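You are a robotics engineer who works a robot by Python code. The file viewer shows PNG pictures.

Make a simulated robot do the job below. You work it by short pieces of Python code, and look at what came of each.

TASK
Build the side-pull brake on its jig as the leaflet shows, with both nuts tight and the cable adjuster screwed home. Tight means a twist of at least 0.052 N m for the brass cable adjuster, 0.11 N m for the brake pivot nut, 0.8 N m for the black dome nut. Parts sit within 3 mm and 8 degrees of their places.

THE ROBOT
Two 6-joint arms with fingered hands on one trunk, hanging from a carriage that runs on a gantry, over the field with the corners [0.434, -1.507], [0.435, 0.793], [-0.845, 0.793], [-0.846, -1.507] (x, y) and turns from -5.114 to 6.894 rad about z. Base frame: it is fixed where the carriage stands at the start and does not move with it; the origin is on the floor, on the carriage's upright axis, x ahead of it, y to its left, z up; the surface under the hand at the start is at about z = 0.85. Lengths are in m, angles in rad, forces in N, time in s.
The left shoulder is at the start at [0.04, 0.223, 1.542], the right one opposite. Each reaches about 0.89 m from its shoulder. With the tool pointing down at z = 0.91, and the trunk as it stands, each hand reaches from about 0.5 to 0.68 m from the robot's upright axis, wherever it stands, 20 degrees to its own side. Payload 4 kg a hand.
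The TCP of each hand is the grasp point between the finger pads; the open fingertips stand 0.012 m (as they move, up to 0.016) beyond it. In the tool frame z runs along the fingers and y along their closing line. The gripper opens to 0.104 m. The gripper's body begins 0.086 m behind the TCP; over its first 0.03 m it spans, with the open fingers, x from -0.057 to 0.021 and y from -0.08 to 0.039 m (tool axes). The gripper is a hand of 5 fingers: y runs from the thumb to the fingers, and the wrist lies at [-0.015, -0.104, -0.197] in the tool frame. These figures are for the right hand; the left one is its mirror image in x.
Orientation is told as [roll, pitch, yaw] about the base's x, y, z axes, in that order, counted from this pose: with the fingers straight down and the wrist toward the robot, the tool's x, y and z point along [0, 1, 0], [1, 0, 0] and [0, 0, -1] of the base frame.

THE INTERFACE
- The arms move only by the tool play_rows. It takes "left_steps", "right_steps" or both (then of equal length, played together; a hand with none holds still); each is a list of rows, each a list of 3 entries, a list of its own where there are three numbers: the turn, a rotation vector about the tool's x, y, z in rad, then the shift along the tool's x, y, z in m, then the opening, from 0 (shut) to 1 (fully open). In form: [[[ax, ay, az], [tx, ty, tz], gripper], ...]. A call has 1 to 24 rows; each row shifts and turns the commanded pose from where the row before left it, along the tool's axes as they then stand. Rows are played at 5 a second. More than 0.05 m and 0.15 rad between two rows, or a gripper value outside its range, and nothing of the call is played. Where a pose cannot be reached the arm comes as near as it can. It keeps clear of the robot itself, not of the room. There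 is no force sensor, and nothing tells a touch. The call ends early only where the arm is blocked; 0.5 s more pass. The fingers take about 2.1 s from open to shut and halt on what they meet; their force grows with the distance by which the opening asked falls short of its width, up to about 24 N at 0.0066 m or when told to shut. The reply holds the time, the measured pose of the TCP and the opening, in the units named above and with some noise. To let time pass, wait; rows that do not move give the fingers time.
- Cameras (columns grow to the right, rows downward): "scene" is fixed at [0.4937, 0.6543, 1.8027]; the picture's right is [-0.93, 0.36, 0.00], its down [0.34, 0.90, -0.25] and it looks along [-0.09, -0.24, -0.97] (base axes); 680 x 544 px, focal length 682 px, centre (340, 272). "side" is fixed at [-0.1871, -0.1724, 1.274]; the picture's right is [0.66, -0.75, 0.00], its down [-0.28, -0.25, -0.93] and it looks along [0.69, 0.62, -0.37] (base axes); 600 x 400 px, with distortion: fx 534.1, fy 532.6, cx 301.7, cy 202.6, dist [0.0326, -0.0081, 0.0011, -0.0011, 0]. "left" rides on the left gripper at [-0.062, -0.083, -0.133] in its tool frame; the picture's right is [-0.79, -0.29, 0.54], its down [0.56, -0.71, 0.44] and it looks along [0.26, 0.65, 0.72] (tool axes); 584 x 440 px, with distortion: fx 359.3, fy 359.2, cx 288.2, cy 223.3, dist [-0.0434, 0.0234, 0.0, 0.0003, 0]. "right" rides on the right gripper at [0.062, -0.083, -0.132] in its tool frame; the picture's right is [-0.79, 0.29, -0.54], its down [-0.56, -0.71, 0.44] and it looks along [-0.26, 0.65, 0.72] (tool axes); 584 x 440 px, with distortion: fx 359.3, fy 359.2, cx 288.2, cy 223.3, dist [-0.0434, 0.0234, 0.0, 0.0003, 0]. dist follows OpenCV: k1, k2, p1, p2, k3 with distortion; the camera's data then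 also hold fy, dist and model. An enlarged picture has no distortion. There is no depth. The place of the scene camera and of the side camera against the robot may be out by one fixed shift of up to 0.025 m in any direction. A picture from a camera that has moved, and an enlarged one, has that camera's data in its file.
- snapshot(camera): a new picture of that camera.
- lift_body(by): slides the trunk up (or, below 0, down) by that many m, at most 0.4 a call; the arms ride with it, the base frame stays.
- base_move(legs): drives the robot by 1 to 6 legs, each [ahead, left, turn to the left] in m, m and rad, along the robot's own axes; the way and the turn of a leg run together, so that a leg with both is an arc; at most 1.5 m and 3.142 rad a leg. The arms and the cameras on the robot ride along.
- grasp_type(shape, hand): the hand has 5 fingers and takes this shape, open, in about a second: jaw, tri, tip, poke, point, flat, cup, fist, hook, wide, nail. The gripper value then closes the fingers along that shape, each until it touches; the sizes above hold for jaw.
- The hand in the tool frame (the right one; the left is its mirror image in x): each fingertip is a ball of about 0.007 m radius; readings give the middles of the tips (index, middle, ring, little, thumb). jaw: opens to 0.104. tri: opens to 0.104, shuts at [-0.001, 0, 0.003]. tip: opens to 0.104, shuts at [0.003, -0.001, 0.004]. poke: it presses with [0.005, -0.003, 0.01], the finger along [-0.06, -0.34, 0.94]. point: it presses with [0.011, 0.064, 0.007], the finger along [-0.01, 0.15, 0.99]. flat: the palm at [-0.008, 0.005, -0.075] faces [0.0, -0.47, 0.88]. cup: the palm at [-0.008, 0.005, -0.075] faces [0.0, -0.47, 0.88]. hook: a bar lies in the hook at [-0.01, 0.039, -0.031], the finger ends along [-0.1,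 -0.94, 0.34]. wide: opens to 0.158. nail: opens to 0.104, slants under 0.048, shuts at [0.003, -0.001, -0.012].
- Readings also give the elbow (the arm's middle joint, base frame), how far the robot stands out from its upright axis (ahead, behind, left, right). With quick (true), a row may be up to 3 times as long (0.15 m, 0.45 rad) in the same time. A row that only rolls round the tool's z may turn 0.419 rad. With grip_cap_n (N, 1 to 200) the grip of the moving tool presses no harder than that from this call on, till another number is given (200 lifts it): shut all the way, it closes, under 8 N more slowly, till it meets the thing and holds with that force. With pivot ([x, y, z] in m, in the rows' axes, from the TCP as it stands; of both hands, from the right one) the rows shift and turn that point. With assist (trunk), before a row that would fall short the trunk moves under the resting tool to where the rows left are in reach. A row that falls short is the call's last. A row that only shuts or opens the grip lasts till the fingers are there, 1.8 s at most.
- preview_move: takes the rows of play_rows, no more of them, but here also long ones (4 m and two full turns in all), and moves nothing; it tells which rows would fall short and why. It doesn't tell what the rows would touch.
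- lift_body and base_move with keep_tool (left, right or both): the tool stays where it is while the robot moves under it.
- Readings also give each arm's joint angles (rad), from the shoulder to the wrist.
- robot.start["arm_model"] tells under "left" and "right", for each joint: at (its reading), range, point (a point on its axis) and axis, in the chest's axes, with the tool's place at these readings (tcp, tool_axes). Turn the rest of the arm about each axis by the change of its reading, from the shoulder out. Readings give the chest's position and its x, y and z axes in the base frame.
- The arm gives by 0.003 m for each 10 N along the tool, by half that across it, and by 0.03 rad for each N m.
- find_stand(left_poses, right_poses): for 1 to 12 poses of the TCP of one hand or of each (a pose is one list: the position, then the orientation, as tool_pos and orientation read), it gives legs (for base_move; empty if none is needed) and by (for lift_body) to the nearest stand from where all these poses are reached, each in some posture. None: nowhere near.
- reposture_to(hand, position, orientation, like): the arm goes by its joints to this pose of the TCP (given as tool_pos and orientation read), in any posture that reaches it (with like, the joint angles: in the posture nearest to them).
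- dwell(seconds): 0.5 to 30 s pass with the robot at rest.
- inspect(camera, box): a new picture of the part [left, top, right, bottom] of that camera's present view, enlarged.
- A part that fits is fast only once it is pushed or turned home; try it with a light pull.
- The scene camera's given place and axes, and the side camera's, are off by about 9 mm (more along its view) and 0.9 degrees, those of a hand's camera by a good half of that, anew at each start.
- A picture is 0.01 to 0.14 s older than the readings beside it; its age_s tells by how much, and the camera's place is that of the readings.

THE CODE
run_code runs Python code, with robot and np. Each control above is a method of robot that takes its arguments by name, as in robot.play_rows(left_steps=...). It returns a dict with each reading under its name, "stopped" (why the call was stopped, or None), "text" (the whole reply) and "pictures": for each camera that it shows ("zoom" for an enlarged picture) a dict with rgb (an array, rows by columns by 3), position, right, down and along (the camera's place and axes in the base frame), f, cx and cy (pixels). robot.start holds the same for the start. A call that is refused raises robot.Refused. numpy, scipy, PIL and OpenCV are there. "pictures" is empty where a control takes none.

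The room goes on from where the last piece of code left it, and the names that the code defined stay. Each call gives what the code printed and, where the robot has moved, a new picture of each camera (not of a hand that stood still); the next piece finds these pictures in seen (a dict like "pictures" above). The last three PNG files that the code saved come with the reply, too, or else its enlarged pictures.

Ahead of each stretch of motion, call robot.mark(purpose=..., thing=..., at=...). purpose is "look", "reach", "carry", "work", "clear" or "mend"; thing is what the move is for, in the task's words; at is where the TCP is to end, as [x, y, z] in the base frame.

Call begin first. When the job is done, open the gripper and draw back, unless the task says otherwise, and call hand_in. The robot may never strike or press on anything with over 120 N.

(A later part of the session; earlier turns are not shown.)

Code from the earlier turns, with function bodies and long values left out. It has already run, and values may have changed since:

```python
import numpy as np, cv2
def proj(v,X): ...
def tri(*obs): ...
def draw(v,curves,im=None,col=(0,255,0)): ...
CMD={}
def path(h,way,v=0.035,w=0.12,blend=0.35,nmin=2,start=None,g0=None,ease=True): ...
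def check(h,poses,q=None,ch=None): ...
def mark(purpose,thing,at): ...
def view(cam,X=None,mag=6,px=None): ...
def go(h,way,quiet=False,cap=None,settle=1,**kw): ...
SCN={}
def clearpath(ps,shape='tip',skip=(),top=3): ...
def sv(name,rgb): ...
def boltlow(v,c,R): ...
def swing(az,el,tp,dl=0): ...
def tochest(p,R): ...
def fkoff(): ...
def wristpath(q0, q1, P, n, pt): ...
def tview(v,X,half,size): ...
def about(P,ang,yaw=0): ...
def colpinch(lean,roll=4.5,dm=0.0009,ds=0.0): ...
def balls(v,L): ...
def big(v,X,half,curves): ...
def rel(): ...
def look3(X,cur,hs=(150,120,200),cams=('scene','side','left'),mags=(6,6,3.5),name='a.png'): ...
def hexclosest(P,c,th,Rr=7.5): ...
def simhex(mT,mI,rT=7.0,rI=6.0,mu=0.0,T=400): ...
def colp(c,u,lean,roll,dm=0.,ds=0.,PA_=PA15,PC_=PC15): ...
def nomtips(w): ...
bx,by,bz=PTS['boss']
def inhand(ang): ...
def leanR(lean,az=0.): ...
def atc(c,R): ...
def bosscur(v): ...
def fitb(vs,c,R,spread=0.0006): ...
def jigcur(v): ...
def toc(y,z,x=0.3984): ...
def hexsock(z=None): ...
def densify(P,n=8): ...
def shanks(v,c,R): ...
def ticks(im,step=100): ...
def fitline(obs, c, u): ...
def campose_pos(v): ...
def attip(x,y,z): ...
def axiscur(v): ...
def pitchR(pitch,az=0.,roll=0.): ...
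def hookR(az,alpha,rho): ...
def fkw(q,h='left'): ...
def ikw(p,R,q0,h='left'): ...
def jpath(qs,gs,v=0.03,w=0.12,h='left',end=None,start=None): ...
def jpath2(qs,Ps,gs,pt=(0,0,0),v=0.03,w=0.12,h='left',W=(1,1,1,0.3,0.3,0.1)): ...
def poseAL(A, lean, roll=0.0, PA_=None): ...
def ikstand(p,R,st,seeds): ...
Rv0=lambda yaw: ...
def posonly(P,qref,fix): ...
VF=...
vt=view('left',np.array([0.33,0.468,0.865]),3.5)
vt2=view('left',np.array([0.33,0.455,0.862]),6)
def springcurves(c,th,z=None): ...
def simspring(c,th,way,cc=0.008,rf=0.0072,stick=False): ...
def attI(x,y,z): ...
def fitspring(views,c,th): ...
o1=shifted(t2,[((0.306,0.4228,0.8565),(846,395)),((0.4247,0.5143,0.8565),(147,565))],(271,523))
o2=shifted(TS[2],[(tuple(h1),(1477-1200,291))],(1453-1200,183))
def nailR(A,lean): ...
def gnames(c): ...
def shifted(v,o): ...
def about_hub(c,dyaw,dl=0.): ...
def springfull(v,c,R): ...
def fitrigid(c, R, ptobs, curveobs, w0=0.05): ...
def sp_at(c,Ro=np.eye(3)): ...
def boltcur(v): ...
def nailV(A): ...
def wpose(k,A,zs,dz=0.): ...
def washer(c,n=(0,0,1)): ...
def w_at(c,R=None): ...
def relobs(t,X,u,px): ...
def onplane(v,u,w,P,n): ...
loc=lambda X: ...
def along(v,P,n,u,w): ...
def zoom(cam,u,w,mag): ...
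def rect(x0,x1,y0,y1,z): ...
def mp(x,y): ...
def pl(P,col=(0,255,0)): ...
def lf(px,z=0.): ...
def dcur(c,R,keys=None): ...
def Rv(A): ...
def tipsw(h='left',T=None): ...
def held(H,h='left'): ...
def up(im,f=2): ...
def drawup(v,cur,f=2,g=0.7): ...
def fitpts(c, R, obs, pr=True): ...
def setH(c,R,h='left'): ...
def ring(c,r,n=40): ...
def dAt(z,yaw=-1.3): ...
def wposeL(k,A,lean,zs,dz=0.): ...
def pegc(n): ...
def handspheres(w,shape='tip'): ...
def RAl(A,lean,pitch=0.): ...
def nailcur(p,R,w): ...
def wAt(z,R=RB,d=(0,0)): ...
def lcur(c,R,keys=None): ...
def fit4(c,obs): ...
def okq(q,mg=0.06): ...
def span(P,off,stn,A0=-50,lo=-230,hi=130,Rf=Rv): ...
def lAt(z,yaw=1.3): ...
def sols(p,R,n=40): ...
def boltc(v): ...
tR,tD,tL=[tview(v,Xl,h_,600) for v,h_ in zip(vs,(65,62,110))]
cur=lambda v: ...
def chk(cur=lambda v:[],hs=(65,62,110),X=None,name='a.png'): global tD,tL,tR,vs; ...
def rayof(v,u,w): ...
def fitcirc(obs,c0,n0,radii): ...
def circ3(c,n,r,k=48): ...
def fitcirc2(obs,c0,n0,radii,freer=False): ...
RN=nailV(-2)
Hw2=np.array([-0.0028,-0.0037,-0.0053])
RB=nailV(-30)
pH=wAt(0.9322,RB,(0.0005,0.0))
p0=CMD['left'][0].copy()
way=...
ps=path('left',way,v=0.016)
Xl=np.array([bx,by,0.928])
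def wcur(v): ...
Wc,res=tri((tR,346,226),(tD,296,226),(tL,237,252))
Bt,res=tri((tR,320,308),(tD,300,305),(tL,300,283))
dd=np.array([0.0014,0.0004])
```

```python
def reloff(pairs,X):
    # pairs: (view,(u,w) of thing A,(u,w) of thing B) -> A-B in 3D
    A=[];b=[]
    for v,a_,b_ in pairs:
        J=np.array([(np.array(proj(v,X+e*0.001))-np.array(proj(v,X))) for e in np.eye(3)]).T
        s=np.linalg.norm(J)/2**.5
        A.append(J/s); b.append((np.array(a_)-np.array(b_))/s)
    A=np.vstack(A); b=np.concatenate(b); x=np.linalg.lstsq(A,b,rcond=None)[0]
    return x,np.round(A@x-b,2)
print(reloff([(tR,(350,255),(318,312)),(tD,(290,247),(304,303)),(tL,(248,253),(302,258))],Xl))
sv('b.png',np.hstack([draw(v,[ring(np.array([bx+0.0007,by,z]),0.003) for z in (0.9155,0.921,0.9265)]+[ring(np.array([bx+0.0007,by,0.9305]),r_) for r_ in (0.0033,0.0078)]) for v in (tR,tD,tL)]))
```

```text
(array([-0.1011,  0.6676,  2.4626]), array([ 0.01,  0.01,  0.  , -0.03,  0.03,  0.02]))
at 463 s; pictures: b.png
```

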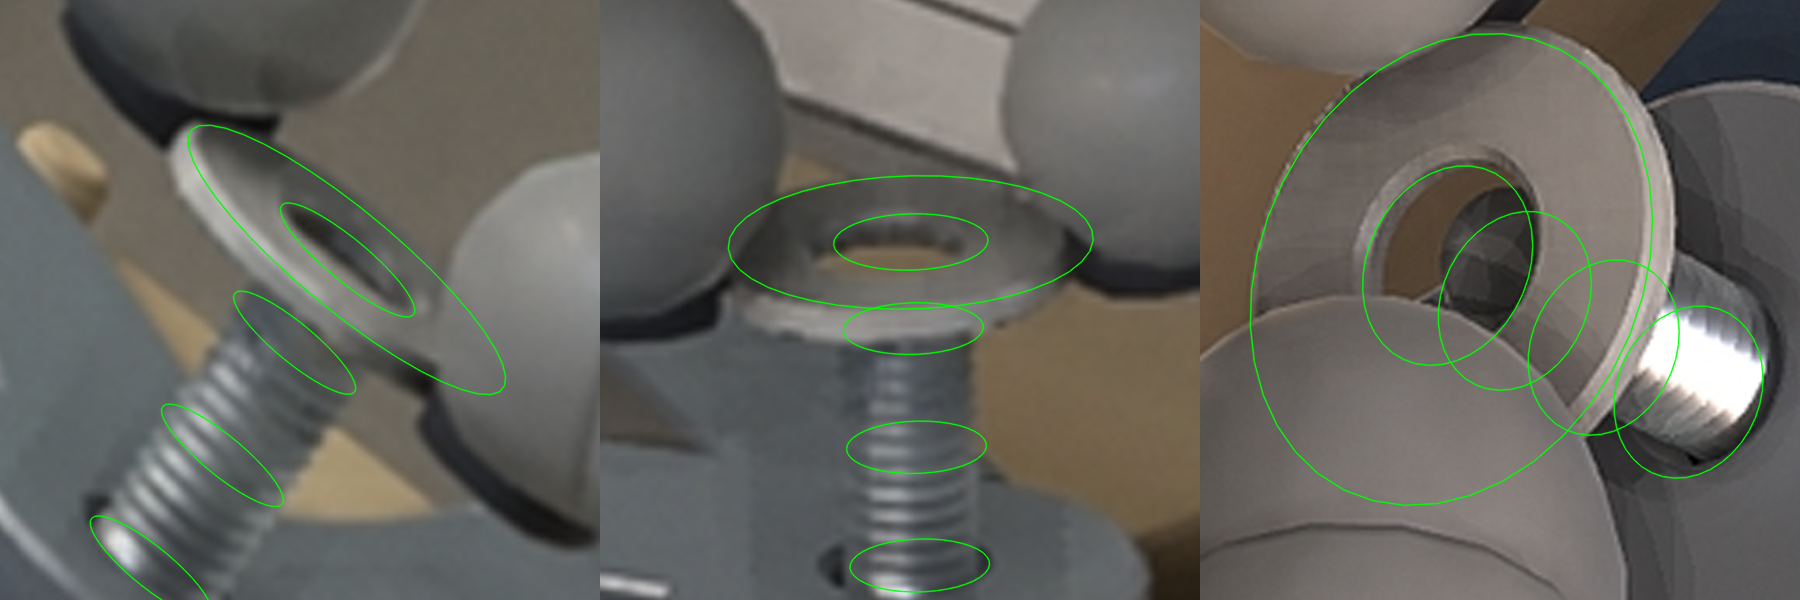

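```python
dd=np.array([0.0015,-0.0004])
mark('carry','third washer',wAt(0.9286,RB,dd)[0])
r=go('left',[wAt(0.9295,RB,dd),wAt(0.9286,RB,dd)],v=0.001,cap=5,settle=2)
chk(lambda v:[],X=Xl,hs=(48,45,85))
```

```text
left213 t 464.9 cmd [0.4007 0.4634 0.9233] rpy [ -0.1  -0.2 -19. ] w 0.0 | read-cmd [-1.4 -0.  -0.8] fk-cmd [ 0.7 -1.3  0.5] rot [-2. -3.  4.]
at 465 s; pictures: scene, left, side, a.png
```

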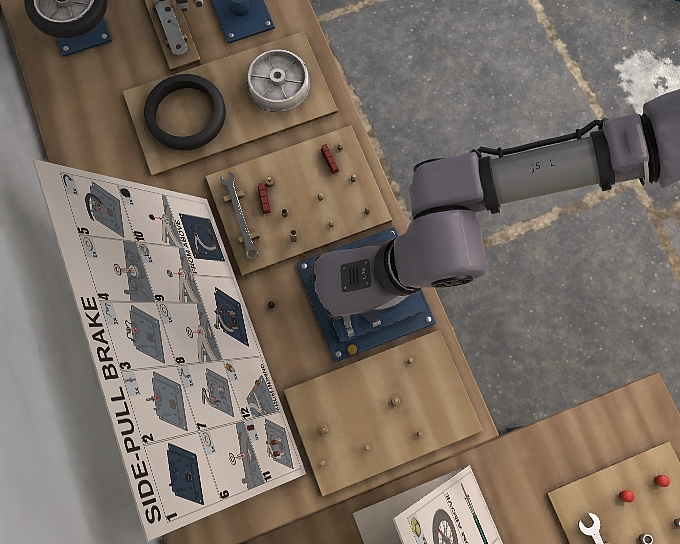

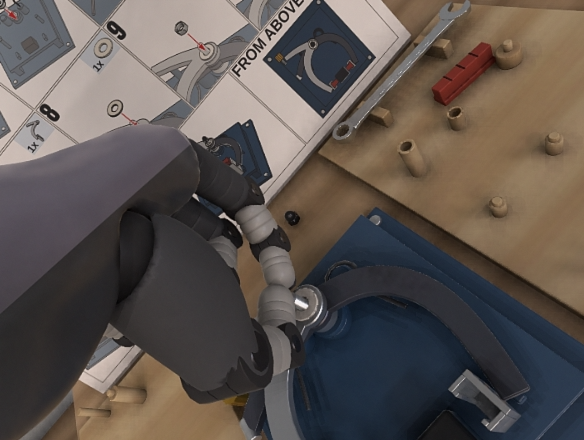

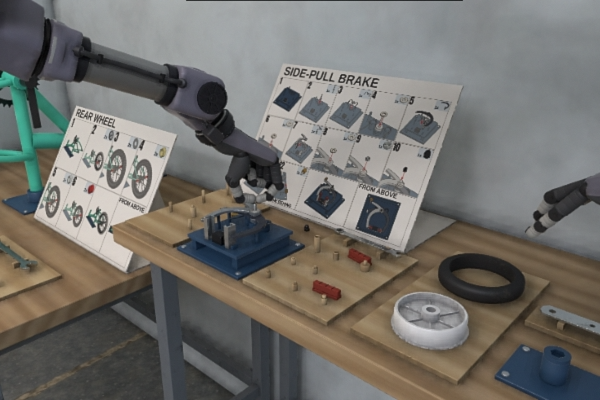

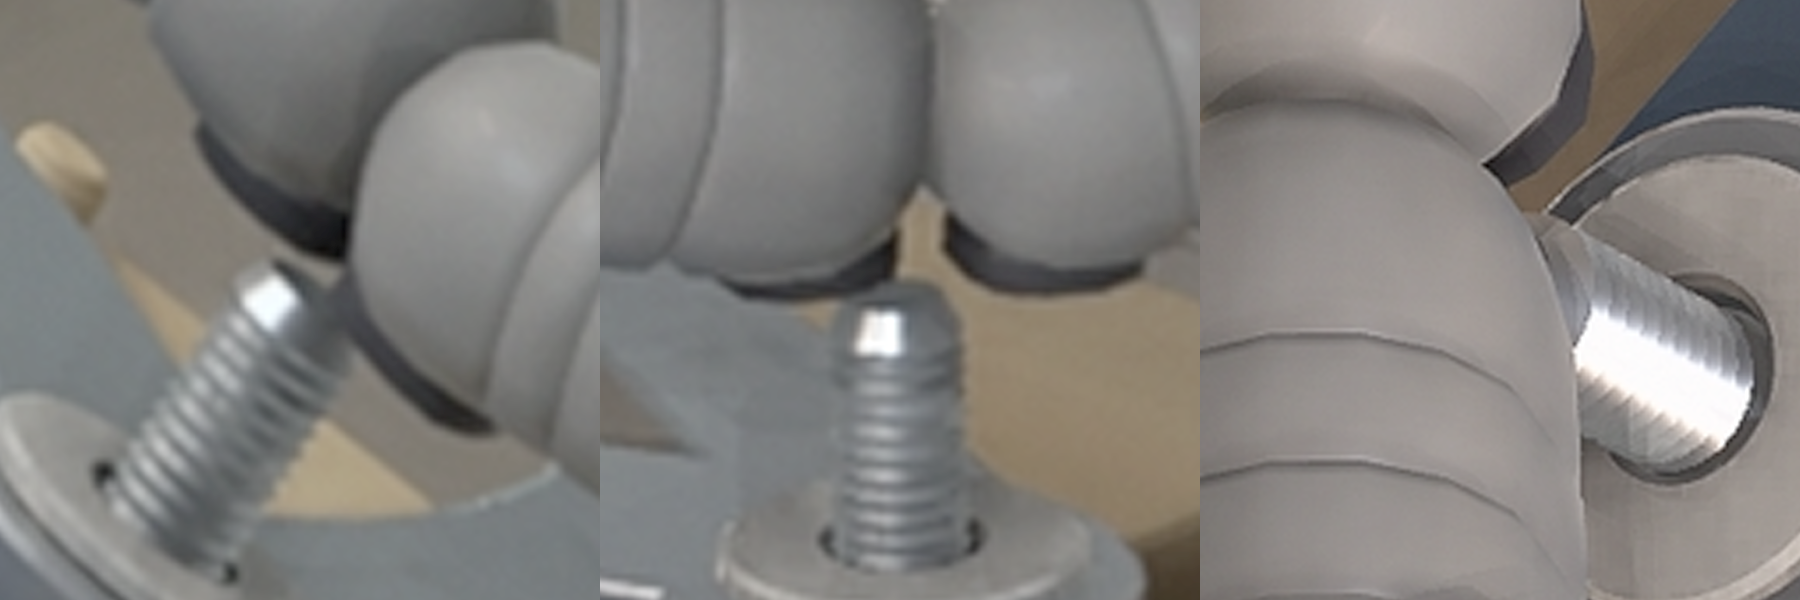

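```python
Xr=np.array([0.495,0.363,0.875]); Xo=np.array([0.495,0.245,0.875])
out=[];VW={}
for nm,X in (('r',Xr),('o',Xo)):
    row=[]
    for c,m,hf in (('scene',6,70),('right',6,110),('side',6,90),('left',6,170)):
        v=view(c,X,m); t=tview(v,X,hf,450); VW[nm,c]=t; row.append(draw(t,[]))
    out.append(np.hstack(row))
sv('a.png',np.vstack(out))
```

```text
at 465 s; pictures: a.png
```

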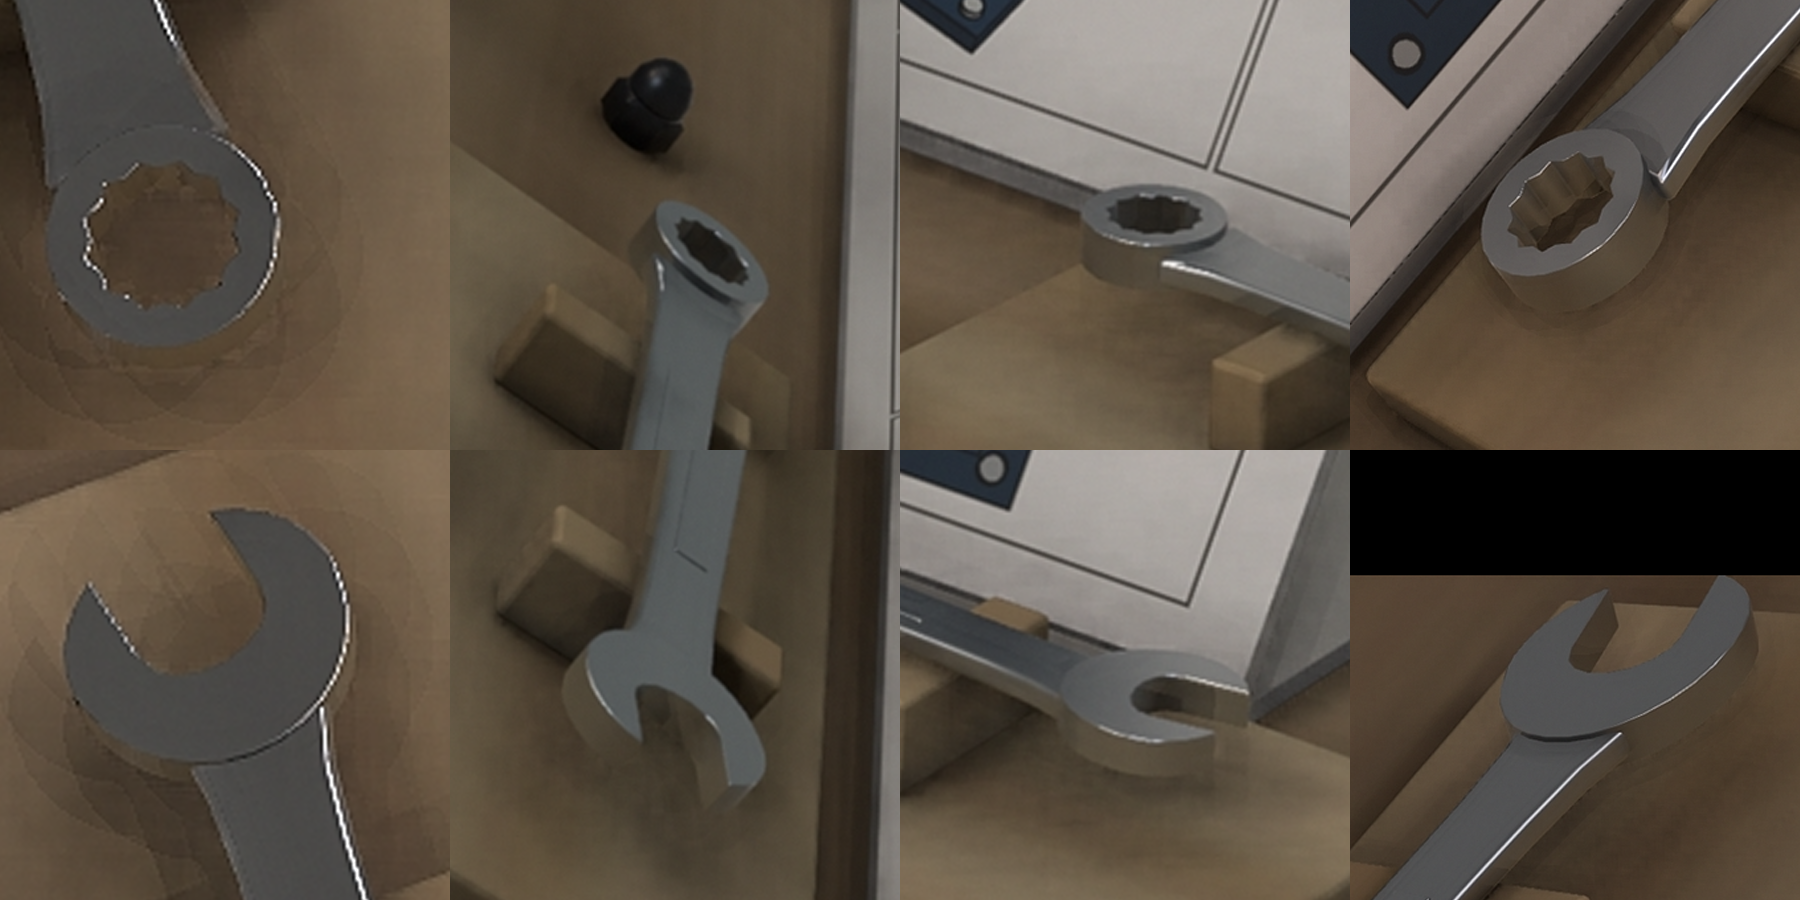

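```python
def T(nm,**k):
    a=[(VW[nm,c],u,w) for c,(u,w) in k.items()]
    X,res=tri(*a); return X,np.round(res,2)
o4=dict(scene=(162,236),right=(262,252),side=(255,215),left=(212,203))
print('ring',T('r',**o4)); print(' noscene',T('r',**{k:v for k,v in o4.items() if k!='scene'}))
o4=dict(scene=(90,135),right=(278,335),side=(350,242),left=(258,140))
print('tip+x',T('o',**o4)); print(' noscene',T('o',**{k:v for k,v in o4.items() if k!='scene'}))
o4=dict(scene=(212,64),right=(192,292),side=(313,285),left=(368,127))
print('tip-x',T('o',**o4)); print(' noscene',T('o',**{k:v for k,v in o4.items() if k!='scene'}))
print('shaft corner -x ring',T('r',scene=(228,132),right=(210,262),side=(265,262),left=(313,180)))
print('shaft corner -x open',T('o',scene=(322,260),left=(270,286)))
print([ (k,type(v)) for k,v in (SCN.items() if isinstance(SCN,dict) else enumerate(SCN))][:5])
print(SCN.keys() if isinstance(SCN,dict) else [s[0] for s in SCN])
```

```text
ring (array([0.4997, 0.3619, 0.8749]), array([0.24, 0.89, 0.28, 0.93]))
 noscene (array([0.4996, 0.3617, 0.875 ]), array([0.9 , 0.35, 0.87]))
tip+x (array([0.5022, 0.2335, 0.8738]), array([0.29, 0.9 , 0.41, 1.19]))
 noscene (array([0.5021, 0.2333, 0.8739]), array([0.93, 0.44, 1.13]))
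tip-x (array([0.4916, 0.2314, 0.8737]), array([0.18, 1.04, 0.26, 1.05]))
 noscene (array([0.4915, 0.2312, 0.8737]), array([1.07, 0.32, 0.99]))
shaft corner -x ring (array([0.493 , 0.3551, 0.873 ]), array([0.84, 1.43, 0.4 , 1.02]))
shaft corner -x open (array([0.4888, 0.2483, 0.8713]), array([0.46, 0.46]))
[('table', <class 'tuple'>), ('trayA', <class 'tuple'>), ('trayB', <class 'tuple'>), ('base', <class 'tuple'>), ('deck', <class 'tuple'>)]
dict_keys(['table', 'trayA', 'trayB', 'base', 'deck', 'railR', 'railL', 'boss', 'bigR', 'bigL', 'block', 'wall', 'adj', 'post1', 'post2', 'post3', 'post4', 'tubeS', 'tubeT', 'pegS', 'pegD', 'pegD2', 'peg0', 'peg1', 'peg2', 'peg3', 'peg4', 'leaflet', 'leaflet2', 'padB', 'padF', 'wrench', 'rivA', 'dome', 'ring', 'bolt', 'rivF', 'trayW', 'hub', 'hD', 'dk0', 'dk1', 'dk2', 'dk3', 'dk4', 'dk5', 'dk6', 'dk7', 'dkt', 'dkt2', 'lt0', 'lt1', 'lt2', 'lt3', 'lt4', 'lt5', 'lt6', 'lt7', 'lev', 'eye', 'hL', 'wheel'])
at 465 s; pictures: none, as the robot has not moved
```

```python
import cv2
def topview(v,x0,x1,y0,y1,z,s=10,grid=0.01,curves=()):
    # picture: columns = +y, rows = +x
    W=int((y1-y0)*1000*s); H=int((x1-x0)*1000*s)
    src=np.float32([proj(v,np.array([x,y,z])) for x,y in ((x0,y0),(x0,y1),(x1,y1),(x1,y0))])
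    M=cv2.getPerspectiveTransform(np.float32([[0,0],[W,0],[W,H],[0,H]]),src)
    im=cv2.warpPerspective(v['rgb'],M,(W,H),flags=cv2.INTER_CUBIC|cv2.WARP_INVERSE_MAP)
    im=np.clip(im.astype(float)*(150/max(np.percentile(im,90),1)),0,255).astype(np.uint8).copy()
    if grid:
        for y in np.arange(np.ceil(y0/grid)*grid,y1,grid):
            u=int((y-y0)*1000*s); cv2.line(im,(u,0),(u,8),(255,255,0),1); cv2.putText(im,'%d'%round(y*1000),(u+2,20),0,0.4,(255,255,0),1)
        for x in np.arange(np.ceil(x0/grid)*grid,x1,grid):
            w=int((x-x0)*1000*s); cv2.line(im,(0,w),(8,w),(255,255,0),1); cv2.putText(im,'%d'%round(x*1000),(10,w+4),0,0.4,(255,255,0),1)
    for c in curves:
        c=np.asarray(c); cv2.polylines(im,[np.int32(np.c_[(c[:,1]-y0),(c[:,0]-x0)]*1000*s)],False,(0,255,0),1)
    return im
v=view('scene',np.array([0.497,0.30,0.873]),4.5)
sv('a.png',topview(v,0.475,0.525,0.22,0.38,0.8735,11))
```

```text
at 465 s; pictures: a.png
```

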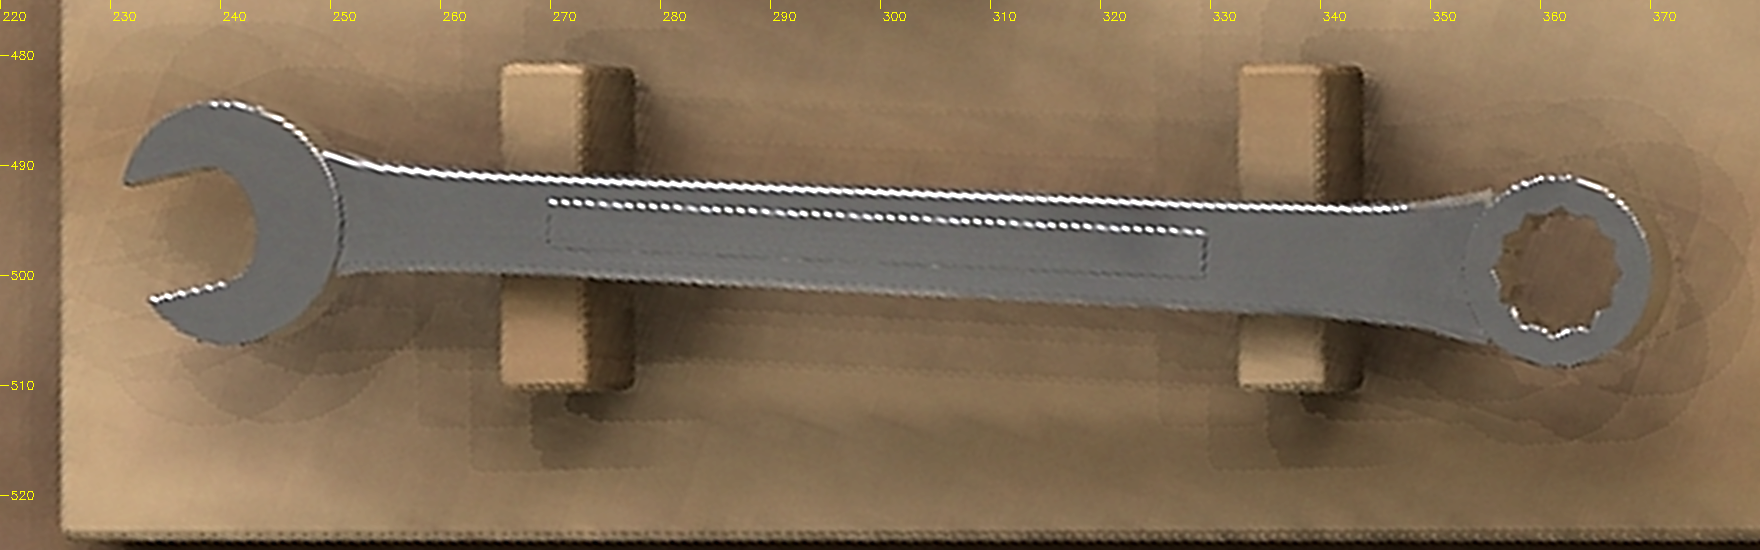

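```python
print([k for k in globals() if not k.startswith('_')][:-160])
for k in ('table','base','deck','railR','railL','adj','leaflet','leaflet2','wrench','ring','dome','rivA','eye','lev','post1','post2','post3','post4','trayA','trayB','padB','pegD','pegD2'): print(k,SCN[k])
import os; print(os.getcwd(), sorted(os.listdir('.'))[:80])
```

```text
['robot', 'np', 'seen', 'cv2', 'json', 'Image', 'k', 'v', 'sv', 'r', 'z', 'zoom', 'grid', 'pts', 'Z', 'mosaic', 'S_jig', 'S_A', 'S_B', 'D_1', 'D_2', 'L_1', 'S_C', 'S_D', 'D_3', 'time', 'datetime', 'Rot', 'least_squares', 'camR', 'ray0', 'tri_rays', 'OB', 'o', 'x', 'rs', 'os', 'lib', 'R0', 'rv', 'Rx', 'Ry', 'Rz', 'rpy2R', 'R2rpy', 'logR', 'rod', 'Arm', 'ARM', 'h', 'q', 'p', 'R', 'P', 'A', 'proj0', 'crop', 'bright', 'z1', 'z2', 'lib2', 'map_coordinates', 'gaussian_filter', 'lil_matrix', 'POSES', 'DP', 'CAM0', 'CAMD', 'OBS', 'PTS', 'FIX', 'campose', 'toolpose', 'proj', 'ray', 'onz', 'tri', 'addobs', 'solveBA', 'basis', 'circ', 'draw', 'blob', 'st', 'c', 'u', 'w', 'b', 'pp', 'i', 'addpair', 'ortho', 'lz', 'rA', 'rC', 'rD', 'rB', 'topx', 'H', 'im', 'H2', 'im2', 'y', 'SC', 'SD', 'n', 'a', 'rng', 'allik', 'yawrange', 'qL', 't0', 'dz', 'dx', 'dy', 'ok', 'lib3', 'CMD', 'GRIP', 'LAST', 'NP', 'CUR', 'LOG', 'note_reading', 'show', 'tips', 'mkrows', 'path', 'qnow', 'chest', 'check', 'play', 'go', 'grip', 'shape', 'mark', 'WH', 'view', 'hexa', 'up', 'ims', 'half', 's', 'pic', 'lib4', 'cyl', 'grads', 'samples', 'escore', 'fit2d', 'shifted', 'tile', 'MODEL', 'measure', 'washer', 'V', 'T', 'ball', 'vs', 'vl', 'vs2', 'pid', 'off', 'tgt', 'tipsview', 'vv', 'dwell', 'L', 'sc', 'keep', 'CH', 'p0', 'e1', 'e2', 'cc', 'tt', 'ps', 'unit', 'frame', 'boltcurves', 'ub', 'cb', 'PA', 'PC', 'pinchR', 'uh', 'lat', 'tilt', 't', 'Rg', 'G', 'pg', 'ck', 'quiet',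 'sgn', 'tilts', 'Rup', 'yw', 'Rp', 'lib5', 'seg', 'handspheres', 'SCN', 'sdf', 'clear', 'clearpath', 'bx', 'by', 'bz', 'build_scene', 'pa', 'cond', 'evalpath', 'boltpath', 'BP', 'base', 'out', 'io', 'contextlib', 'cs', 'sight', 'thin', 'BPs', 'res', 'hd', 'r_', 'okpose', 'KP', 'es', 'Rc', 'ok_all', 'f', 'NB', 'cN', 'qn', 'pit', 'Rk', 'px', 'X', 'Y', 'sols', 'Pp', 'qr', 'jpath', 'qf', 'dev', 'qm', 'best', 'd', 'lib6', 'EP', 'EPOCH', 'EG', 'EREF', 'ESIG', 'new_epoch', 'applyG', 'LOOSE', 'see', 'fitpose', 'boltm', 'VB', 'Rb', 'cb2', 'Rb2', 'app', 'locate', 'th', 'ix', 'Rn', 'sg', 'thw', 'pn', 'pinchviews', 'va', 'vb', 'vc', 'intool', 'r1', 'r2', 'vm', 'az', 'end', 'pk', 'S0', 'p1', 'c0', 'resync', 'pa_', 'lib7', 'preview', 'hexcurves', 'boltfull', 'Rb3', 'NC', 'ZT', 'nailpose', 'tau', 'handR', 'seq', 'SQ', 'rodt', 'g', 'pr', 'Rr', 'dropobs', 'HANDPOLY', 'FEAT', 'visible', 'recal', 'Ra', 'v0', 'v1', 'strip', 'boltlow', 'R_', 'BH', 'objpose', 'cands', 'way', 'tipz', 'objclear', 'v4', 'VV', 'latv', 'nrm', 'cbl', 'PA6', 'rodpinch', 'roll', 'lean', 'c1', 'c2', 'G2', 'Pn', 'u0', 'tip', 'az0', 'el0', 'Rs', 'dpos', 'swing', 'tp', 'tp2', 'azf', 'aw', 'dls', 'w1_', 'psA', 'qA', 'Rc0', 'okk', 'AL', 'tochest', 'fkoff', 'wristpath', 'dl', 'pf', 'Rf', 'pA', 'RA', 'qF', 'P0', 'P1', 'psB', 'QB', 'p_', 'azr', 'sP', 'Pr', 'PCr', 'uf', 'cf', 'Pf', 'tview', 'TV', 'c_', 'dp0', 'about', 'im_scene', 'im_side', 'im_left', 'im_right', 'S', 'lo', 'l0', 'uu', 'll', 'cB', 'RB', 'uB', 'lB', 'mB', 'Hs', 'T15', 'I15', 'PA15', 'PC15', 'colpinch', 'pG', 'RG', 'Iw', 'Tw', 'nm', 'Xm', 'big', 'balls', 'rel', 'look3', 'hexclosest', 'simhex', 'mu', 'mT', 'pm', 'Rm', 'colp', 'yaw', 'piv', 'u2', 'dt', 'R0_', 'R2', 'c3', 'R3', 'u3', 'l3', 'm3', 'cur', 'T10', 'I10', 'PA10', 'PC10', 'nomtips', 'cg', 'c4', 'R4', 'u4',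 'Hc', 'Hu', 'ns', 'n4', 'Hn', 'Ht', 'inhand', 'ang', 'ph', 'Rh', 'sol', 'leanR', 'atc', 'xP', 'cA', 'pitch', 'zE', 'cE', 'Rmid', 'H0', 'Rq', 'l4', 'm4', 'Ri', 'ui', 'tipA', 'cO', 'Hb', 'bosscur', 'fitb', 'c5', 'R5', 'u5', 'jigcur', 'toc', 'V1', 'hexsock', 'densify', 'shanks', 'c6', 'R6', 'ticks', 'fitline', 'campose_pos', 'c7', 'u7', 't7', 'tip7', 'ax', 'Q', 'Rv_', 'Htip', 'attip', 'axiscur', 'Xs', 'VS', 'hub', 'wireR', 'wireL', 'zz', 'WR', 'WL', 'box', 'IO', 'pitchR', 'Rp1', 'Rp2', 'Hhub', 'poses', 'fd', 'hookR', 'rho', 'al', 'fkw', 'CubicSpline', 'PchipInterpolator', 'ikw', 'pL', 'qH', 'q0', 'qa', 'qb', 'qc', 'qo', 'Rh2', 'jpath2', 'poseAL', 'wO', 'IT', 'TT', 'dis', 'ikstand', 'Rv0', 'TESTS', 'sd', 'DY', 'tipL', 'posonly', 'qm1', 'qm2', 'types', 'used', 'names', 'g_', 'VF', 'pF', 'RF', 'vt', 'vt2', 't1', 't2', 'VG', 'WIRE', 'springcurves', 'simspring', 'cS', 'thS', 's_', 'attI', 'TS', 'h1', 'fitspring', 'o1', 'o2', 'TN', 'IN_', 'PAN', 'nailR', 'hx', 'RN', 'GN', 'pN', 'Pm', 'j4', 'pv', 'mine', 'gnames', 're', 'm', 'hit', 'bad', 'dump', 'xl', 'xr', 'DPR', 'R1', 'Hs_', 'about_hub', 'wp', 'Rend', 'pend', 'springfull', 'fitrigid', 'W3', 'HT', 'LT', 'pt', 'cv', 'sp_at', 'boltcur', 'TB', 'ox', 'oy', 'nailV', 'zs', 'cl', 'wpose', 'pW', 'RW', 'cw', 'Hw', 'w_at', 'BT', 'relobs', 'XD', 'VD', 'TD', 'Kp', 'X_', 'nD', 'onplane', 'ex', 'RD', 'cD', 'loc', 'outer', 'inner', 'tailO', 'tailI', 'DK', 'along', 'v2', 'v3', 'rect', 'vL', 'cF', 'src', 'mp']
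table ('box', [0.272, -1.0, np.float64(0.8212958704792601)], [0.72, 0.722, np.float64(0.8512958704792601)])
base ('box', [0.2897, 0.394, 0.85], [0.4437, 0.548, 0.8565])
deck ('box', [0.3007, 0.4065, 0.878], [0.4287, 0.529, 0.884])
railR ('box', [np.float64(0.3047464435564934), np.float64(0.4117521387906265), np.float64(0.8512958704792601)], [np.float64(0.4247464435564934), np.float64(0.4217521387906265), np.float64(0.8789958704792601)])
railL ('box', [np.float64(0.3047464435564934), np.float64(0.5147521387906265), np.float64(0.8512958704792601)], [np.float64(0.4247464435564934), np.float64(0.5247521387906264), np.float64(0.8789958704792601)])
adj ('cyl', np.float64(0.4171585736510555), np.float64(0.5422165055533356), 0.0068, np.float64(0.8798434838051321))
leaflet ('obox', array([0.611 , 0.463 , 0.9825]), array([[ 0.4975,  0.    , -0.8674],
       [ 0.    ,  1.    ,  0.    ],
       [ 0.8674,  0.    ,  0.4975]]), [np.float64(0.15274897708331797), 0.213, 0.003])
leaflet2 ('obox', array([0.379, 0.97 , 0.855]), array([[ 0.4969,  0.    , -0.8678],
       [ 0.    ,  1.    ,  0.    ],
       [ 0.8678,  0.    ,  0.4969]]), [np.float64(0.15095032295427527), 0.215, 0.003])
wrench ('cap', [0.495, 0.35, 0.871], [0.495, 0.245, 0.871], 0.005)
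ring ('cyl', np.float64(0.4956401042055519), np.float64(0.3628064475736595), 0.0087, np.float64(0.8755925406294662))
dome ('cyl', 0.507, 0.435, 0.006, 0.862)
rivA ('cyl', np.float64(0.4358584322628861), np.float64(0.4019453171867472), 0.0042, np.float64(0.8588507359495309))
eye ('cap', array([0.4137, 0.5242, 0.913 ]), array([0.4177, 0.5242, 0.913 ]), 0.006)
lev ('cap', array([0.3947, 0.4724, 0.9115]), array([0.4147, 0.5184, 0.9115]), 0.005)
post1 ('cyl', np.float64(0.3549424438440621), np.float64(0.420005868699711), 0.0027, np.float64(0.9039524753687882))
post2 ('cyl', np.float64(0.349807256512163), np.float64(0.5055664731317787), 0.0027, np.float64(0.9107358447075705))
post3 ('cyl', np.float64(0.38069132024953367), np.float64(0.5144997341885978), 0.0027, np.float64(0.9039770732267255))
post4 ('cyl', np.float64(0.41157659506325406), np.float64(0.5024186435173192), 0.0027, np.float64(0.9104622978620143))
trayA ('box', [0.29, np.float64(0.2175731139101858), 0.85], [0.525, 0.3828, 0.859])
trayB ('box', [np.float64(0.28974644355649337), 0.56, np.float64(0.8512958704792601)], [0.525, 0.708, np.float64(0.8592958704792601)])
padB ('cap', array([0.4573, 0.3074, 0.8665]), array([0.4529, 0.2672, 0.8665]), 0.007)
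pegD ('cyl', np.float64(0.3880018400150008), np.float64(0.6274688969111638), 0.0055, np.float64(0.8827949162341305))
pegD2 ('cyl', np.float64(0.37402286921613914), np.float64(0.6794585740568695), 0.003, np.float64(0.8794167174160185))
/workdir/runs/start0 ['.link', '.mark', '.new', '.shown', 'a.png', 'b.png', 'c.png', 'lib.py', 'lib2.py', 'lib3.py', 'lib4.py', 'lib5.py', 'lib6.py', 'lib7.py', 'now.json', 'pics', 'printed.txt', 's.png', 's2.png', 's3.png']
at 465 s; pictures: none, as the robot has not moved
```

```python
Xn=np.array([0.389,0.489,0.859])
found=[]
def walk(name,o,d=0):
    if isinstance(o,dict) and 'rgb' in o and 'position' in o: yield name,o
    elif d<2 and isinstance(o,dict) and len(o)<50:
        for k,x in list(o.items()): yield from walk(f'{name}[{k}]',x,d+1)
    elif d<2 and isinstance(o,(list,tuple)) and len(o)<50:
        for k,x in enumerate(o): yield from walk(f'{name}[{k}]',x,d+1)
for nm_,o_ in list(globals().items()):
    if nm_.startswith('_'): continue
    for n2,vv_ in walk(nm_,o_):
        try:
            P=np.array(vv_['position']); d_=P-Xn
            if d_[2]<=0: continue
            Q=Xn+d_*(0.019/d_[2])
            u,w=proj(vv_,Xn); hh,ww=vv_['rgb'].shape[:2]
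            if (Q[0]<0.303 or Q[0]>0.427) and 0<u<ww and 0<w<hh: found.append((n2,P.round(3),Q.round(3),(int(u),int(w)),(ww,hh)))
        except Exception as e: pass
for f_ in found: print(f_)
print(len(os.listdir('pics')), sorted(os.listdir('pics'))[:10])
```

```text
('VF[2]', array([0.069, 0.292, 0.897]), array([0.229, 0.39 , 0.878]), (139, 369), (600, 440))
('vt', array([0.067, 0.402, 0.898]), array([0.23 , 0.446, 0.878]), (274, 227), (584, 443))
('vt2', array([0.067, 0.402, 0.898]), array([0.23 , 0.446, 0.878]), (161, 258), (584, 443))
('t1', array([0.067, 0.402, 0.898]), array([0.23 , 0.446, 0.878]), (422, 458), (900, 900))
('t2', array([0.067, 0.402, 0.898]), array([0.23 , 0.446, 0.878]), (249, 505), (900, 900))
('o1[0]', array([0.067, 0.402, 0.898]), array([0.23 , 0.446, 0.878]), (249, 505), (900, 900))
('o2[0]', array([0.092, 0.416, 0.915]), array([0.288, 0.464, 0.878]), (234, 175), (600, 600))
2820 ['000_left.json', '000_left.png', '000_right.json', '000_right.png', '000_scene.json', '000_scene.png', '000_side.json', '000_side.png', '001_left.json', '001_left.png']
at 465 s; pictures: none, as the robot has not moved
```

```python
def nutc(c): return [ring(np.array([c[0],c[1],0.8565]),0.0055),ring(np.array([c[0],c[1],0.8608]),0.0055)]
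tun=[np.array([[x,0.4228,0.878],[x,0.4228,0.8565],[x,0.5143,0.8565],[x,0.5143,0.878]]) for x in (0.306,0.425)]+[np.array([[0.4437,0.393,0.8565],[0.4437,0.548,0.8565]])]
ims=[]
for v_ in (vt,vt2,o2[0]):
    im=draw(v_,nutc(Xn)+tun); ims.append(cv2.resize(im,(int(im.shape[1]*600/im.shape[0]),600)))
sv('a.png',np.hstack(ims)); print(o1[1:],o2[1:],tri(o1,o2))
```

```text
scaled a.png 0.8715596330275229
(np.float64(255.55250441580574), np.float64(509.4210942852984)) (np.float64(228.85175208224177), np.float64(178.17190402330255)) (array([0.4028, 0.4931, 0.8566]), array([0.55, 0.55]))
at 465 s; pictures: a.png
```

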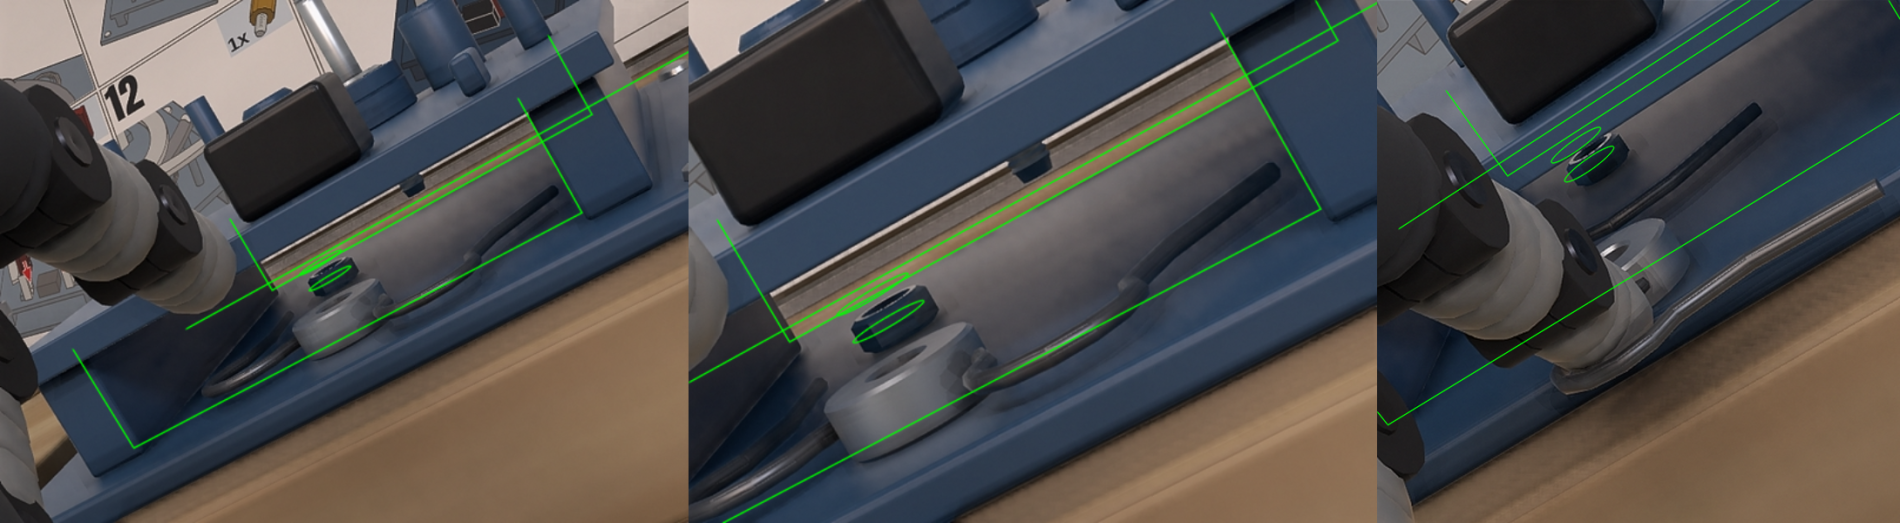

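```python
def enl(v_,s,gam=0.7):
    im=cv2.resize(v_['rgb'],None,fx=s,fy=s,interpolation=cv2.INTER_CUBIC).astype(float)/255
    return (np.clip(im*1.3,0,1)**gam*255).astype(np.uint8)
sv('a.png',enl(vt2,3)); sv('b.png',enl(vt,3)); sv('c.png',np.hstack([enl(o2[0],1.5),cv2.resize(enl(VF[2],2.05),(900*600//440,900))]))
print(vt['f'],vt2['f'],o2[0]['f'],VF[2]['f'])
```

```text
scaled c.png 0.8932769158439117
1250.0 2143.2 1951.3636363636363 1069.9
at 465 s; pictures: a.png, b.png, c.png
```

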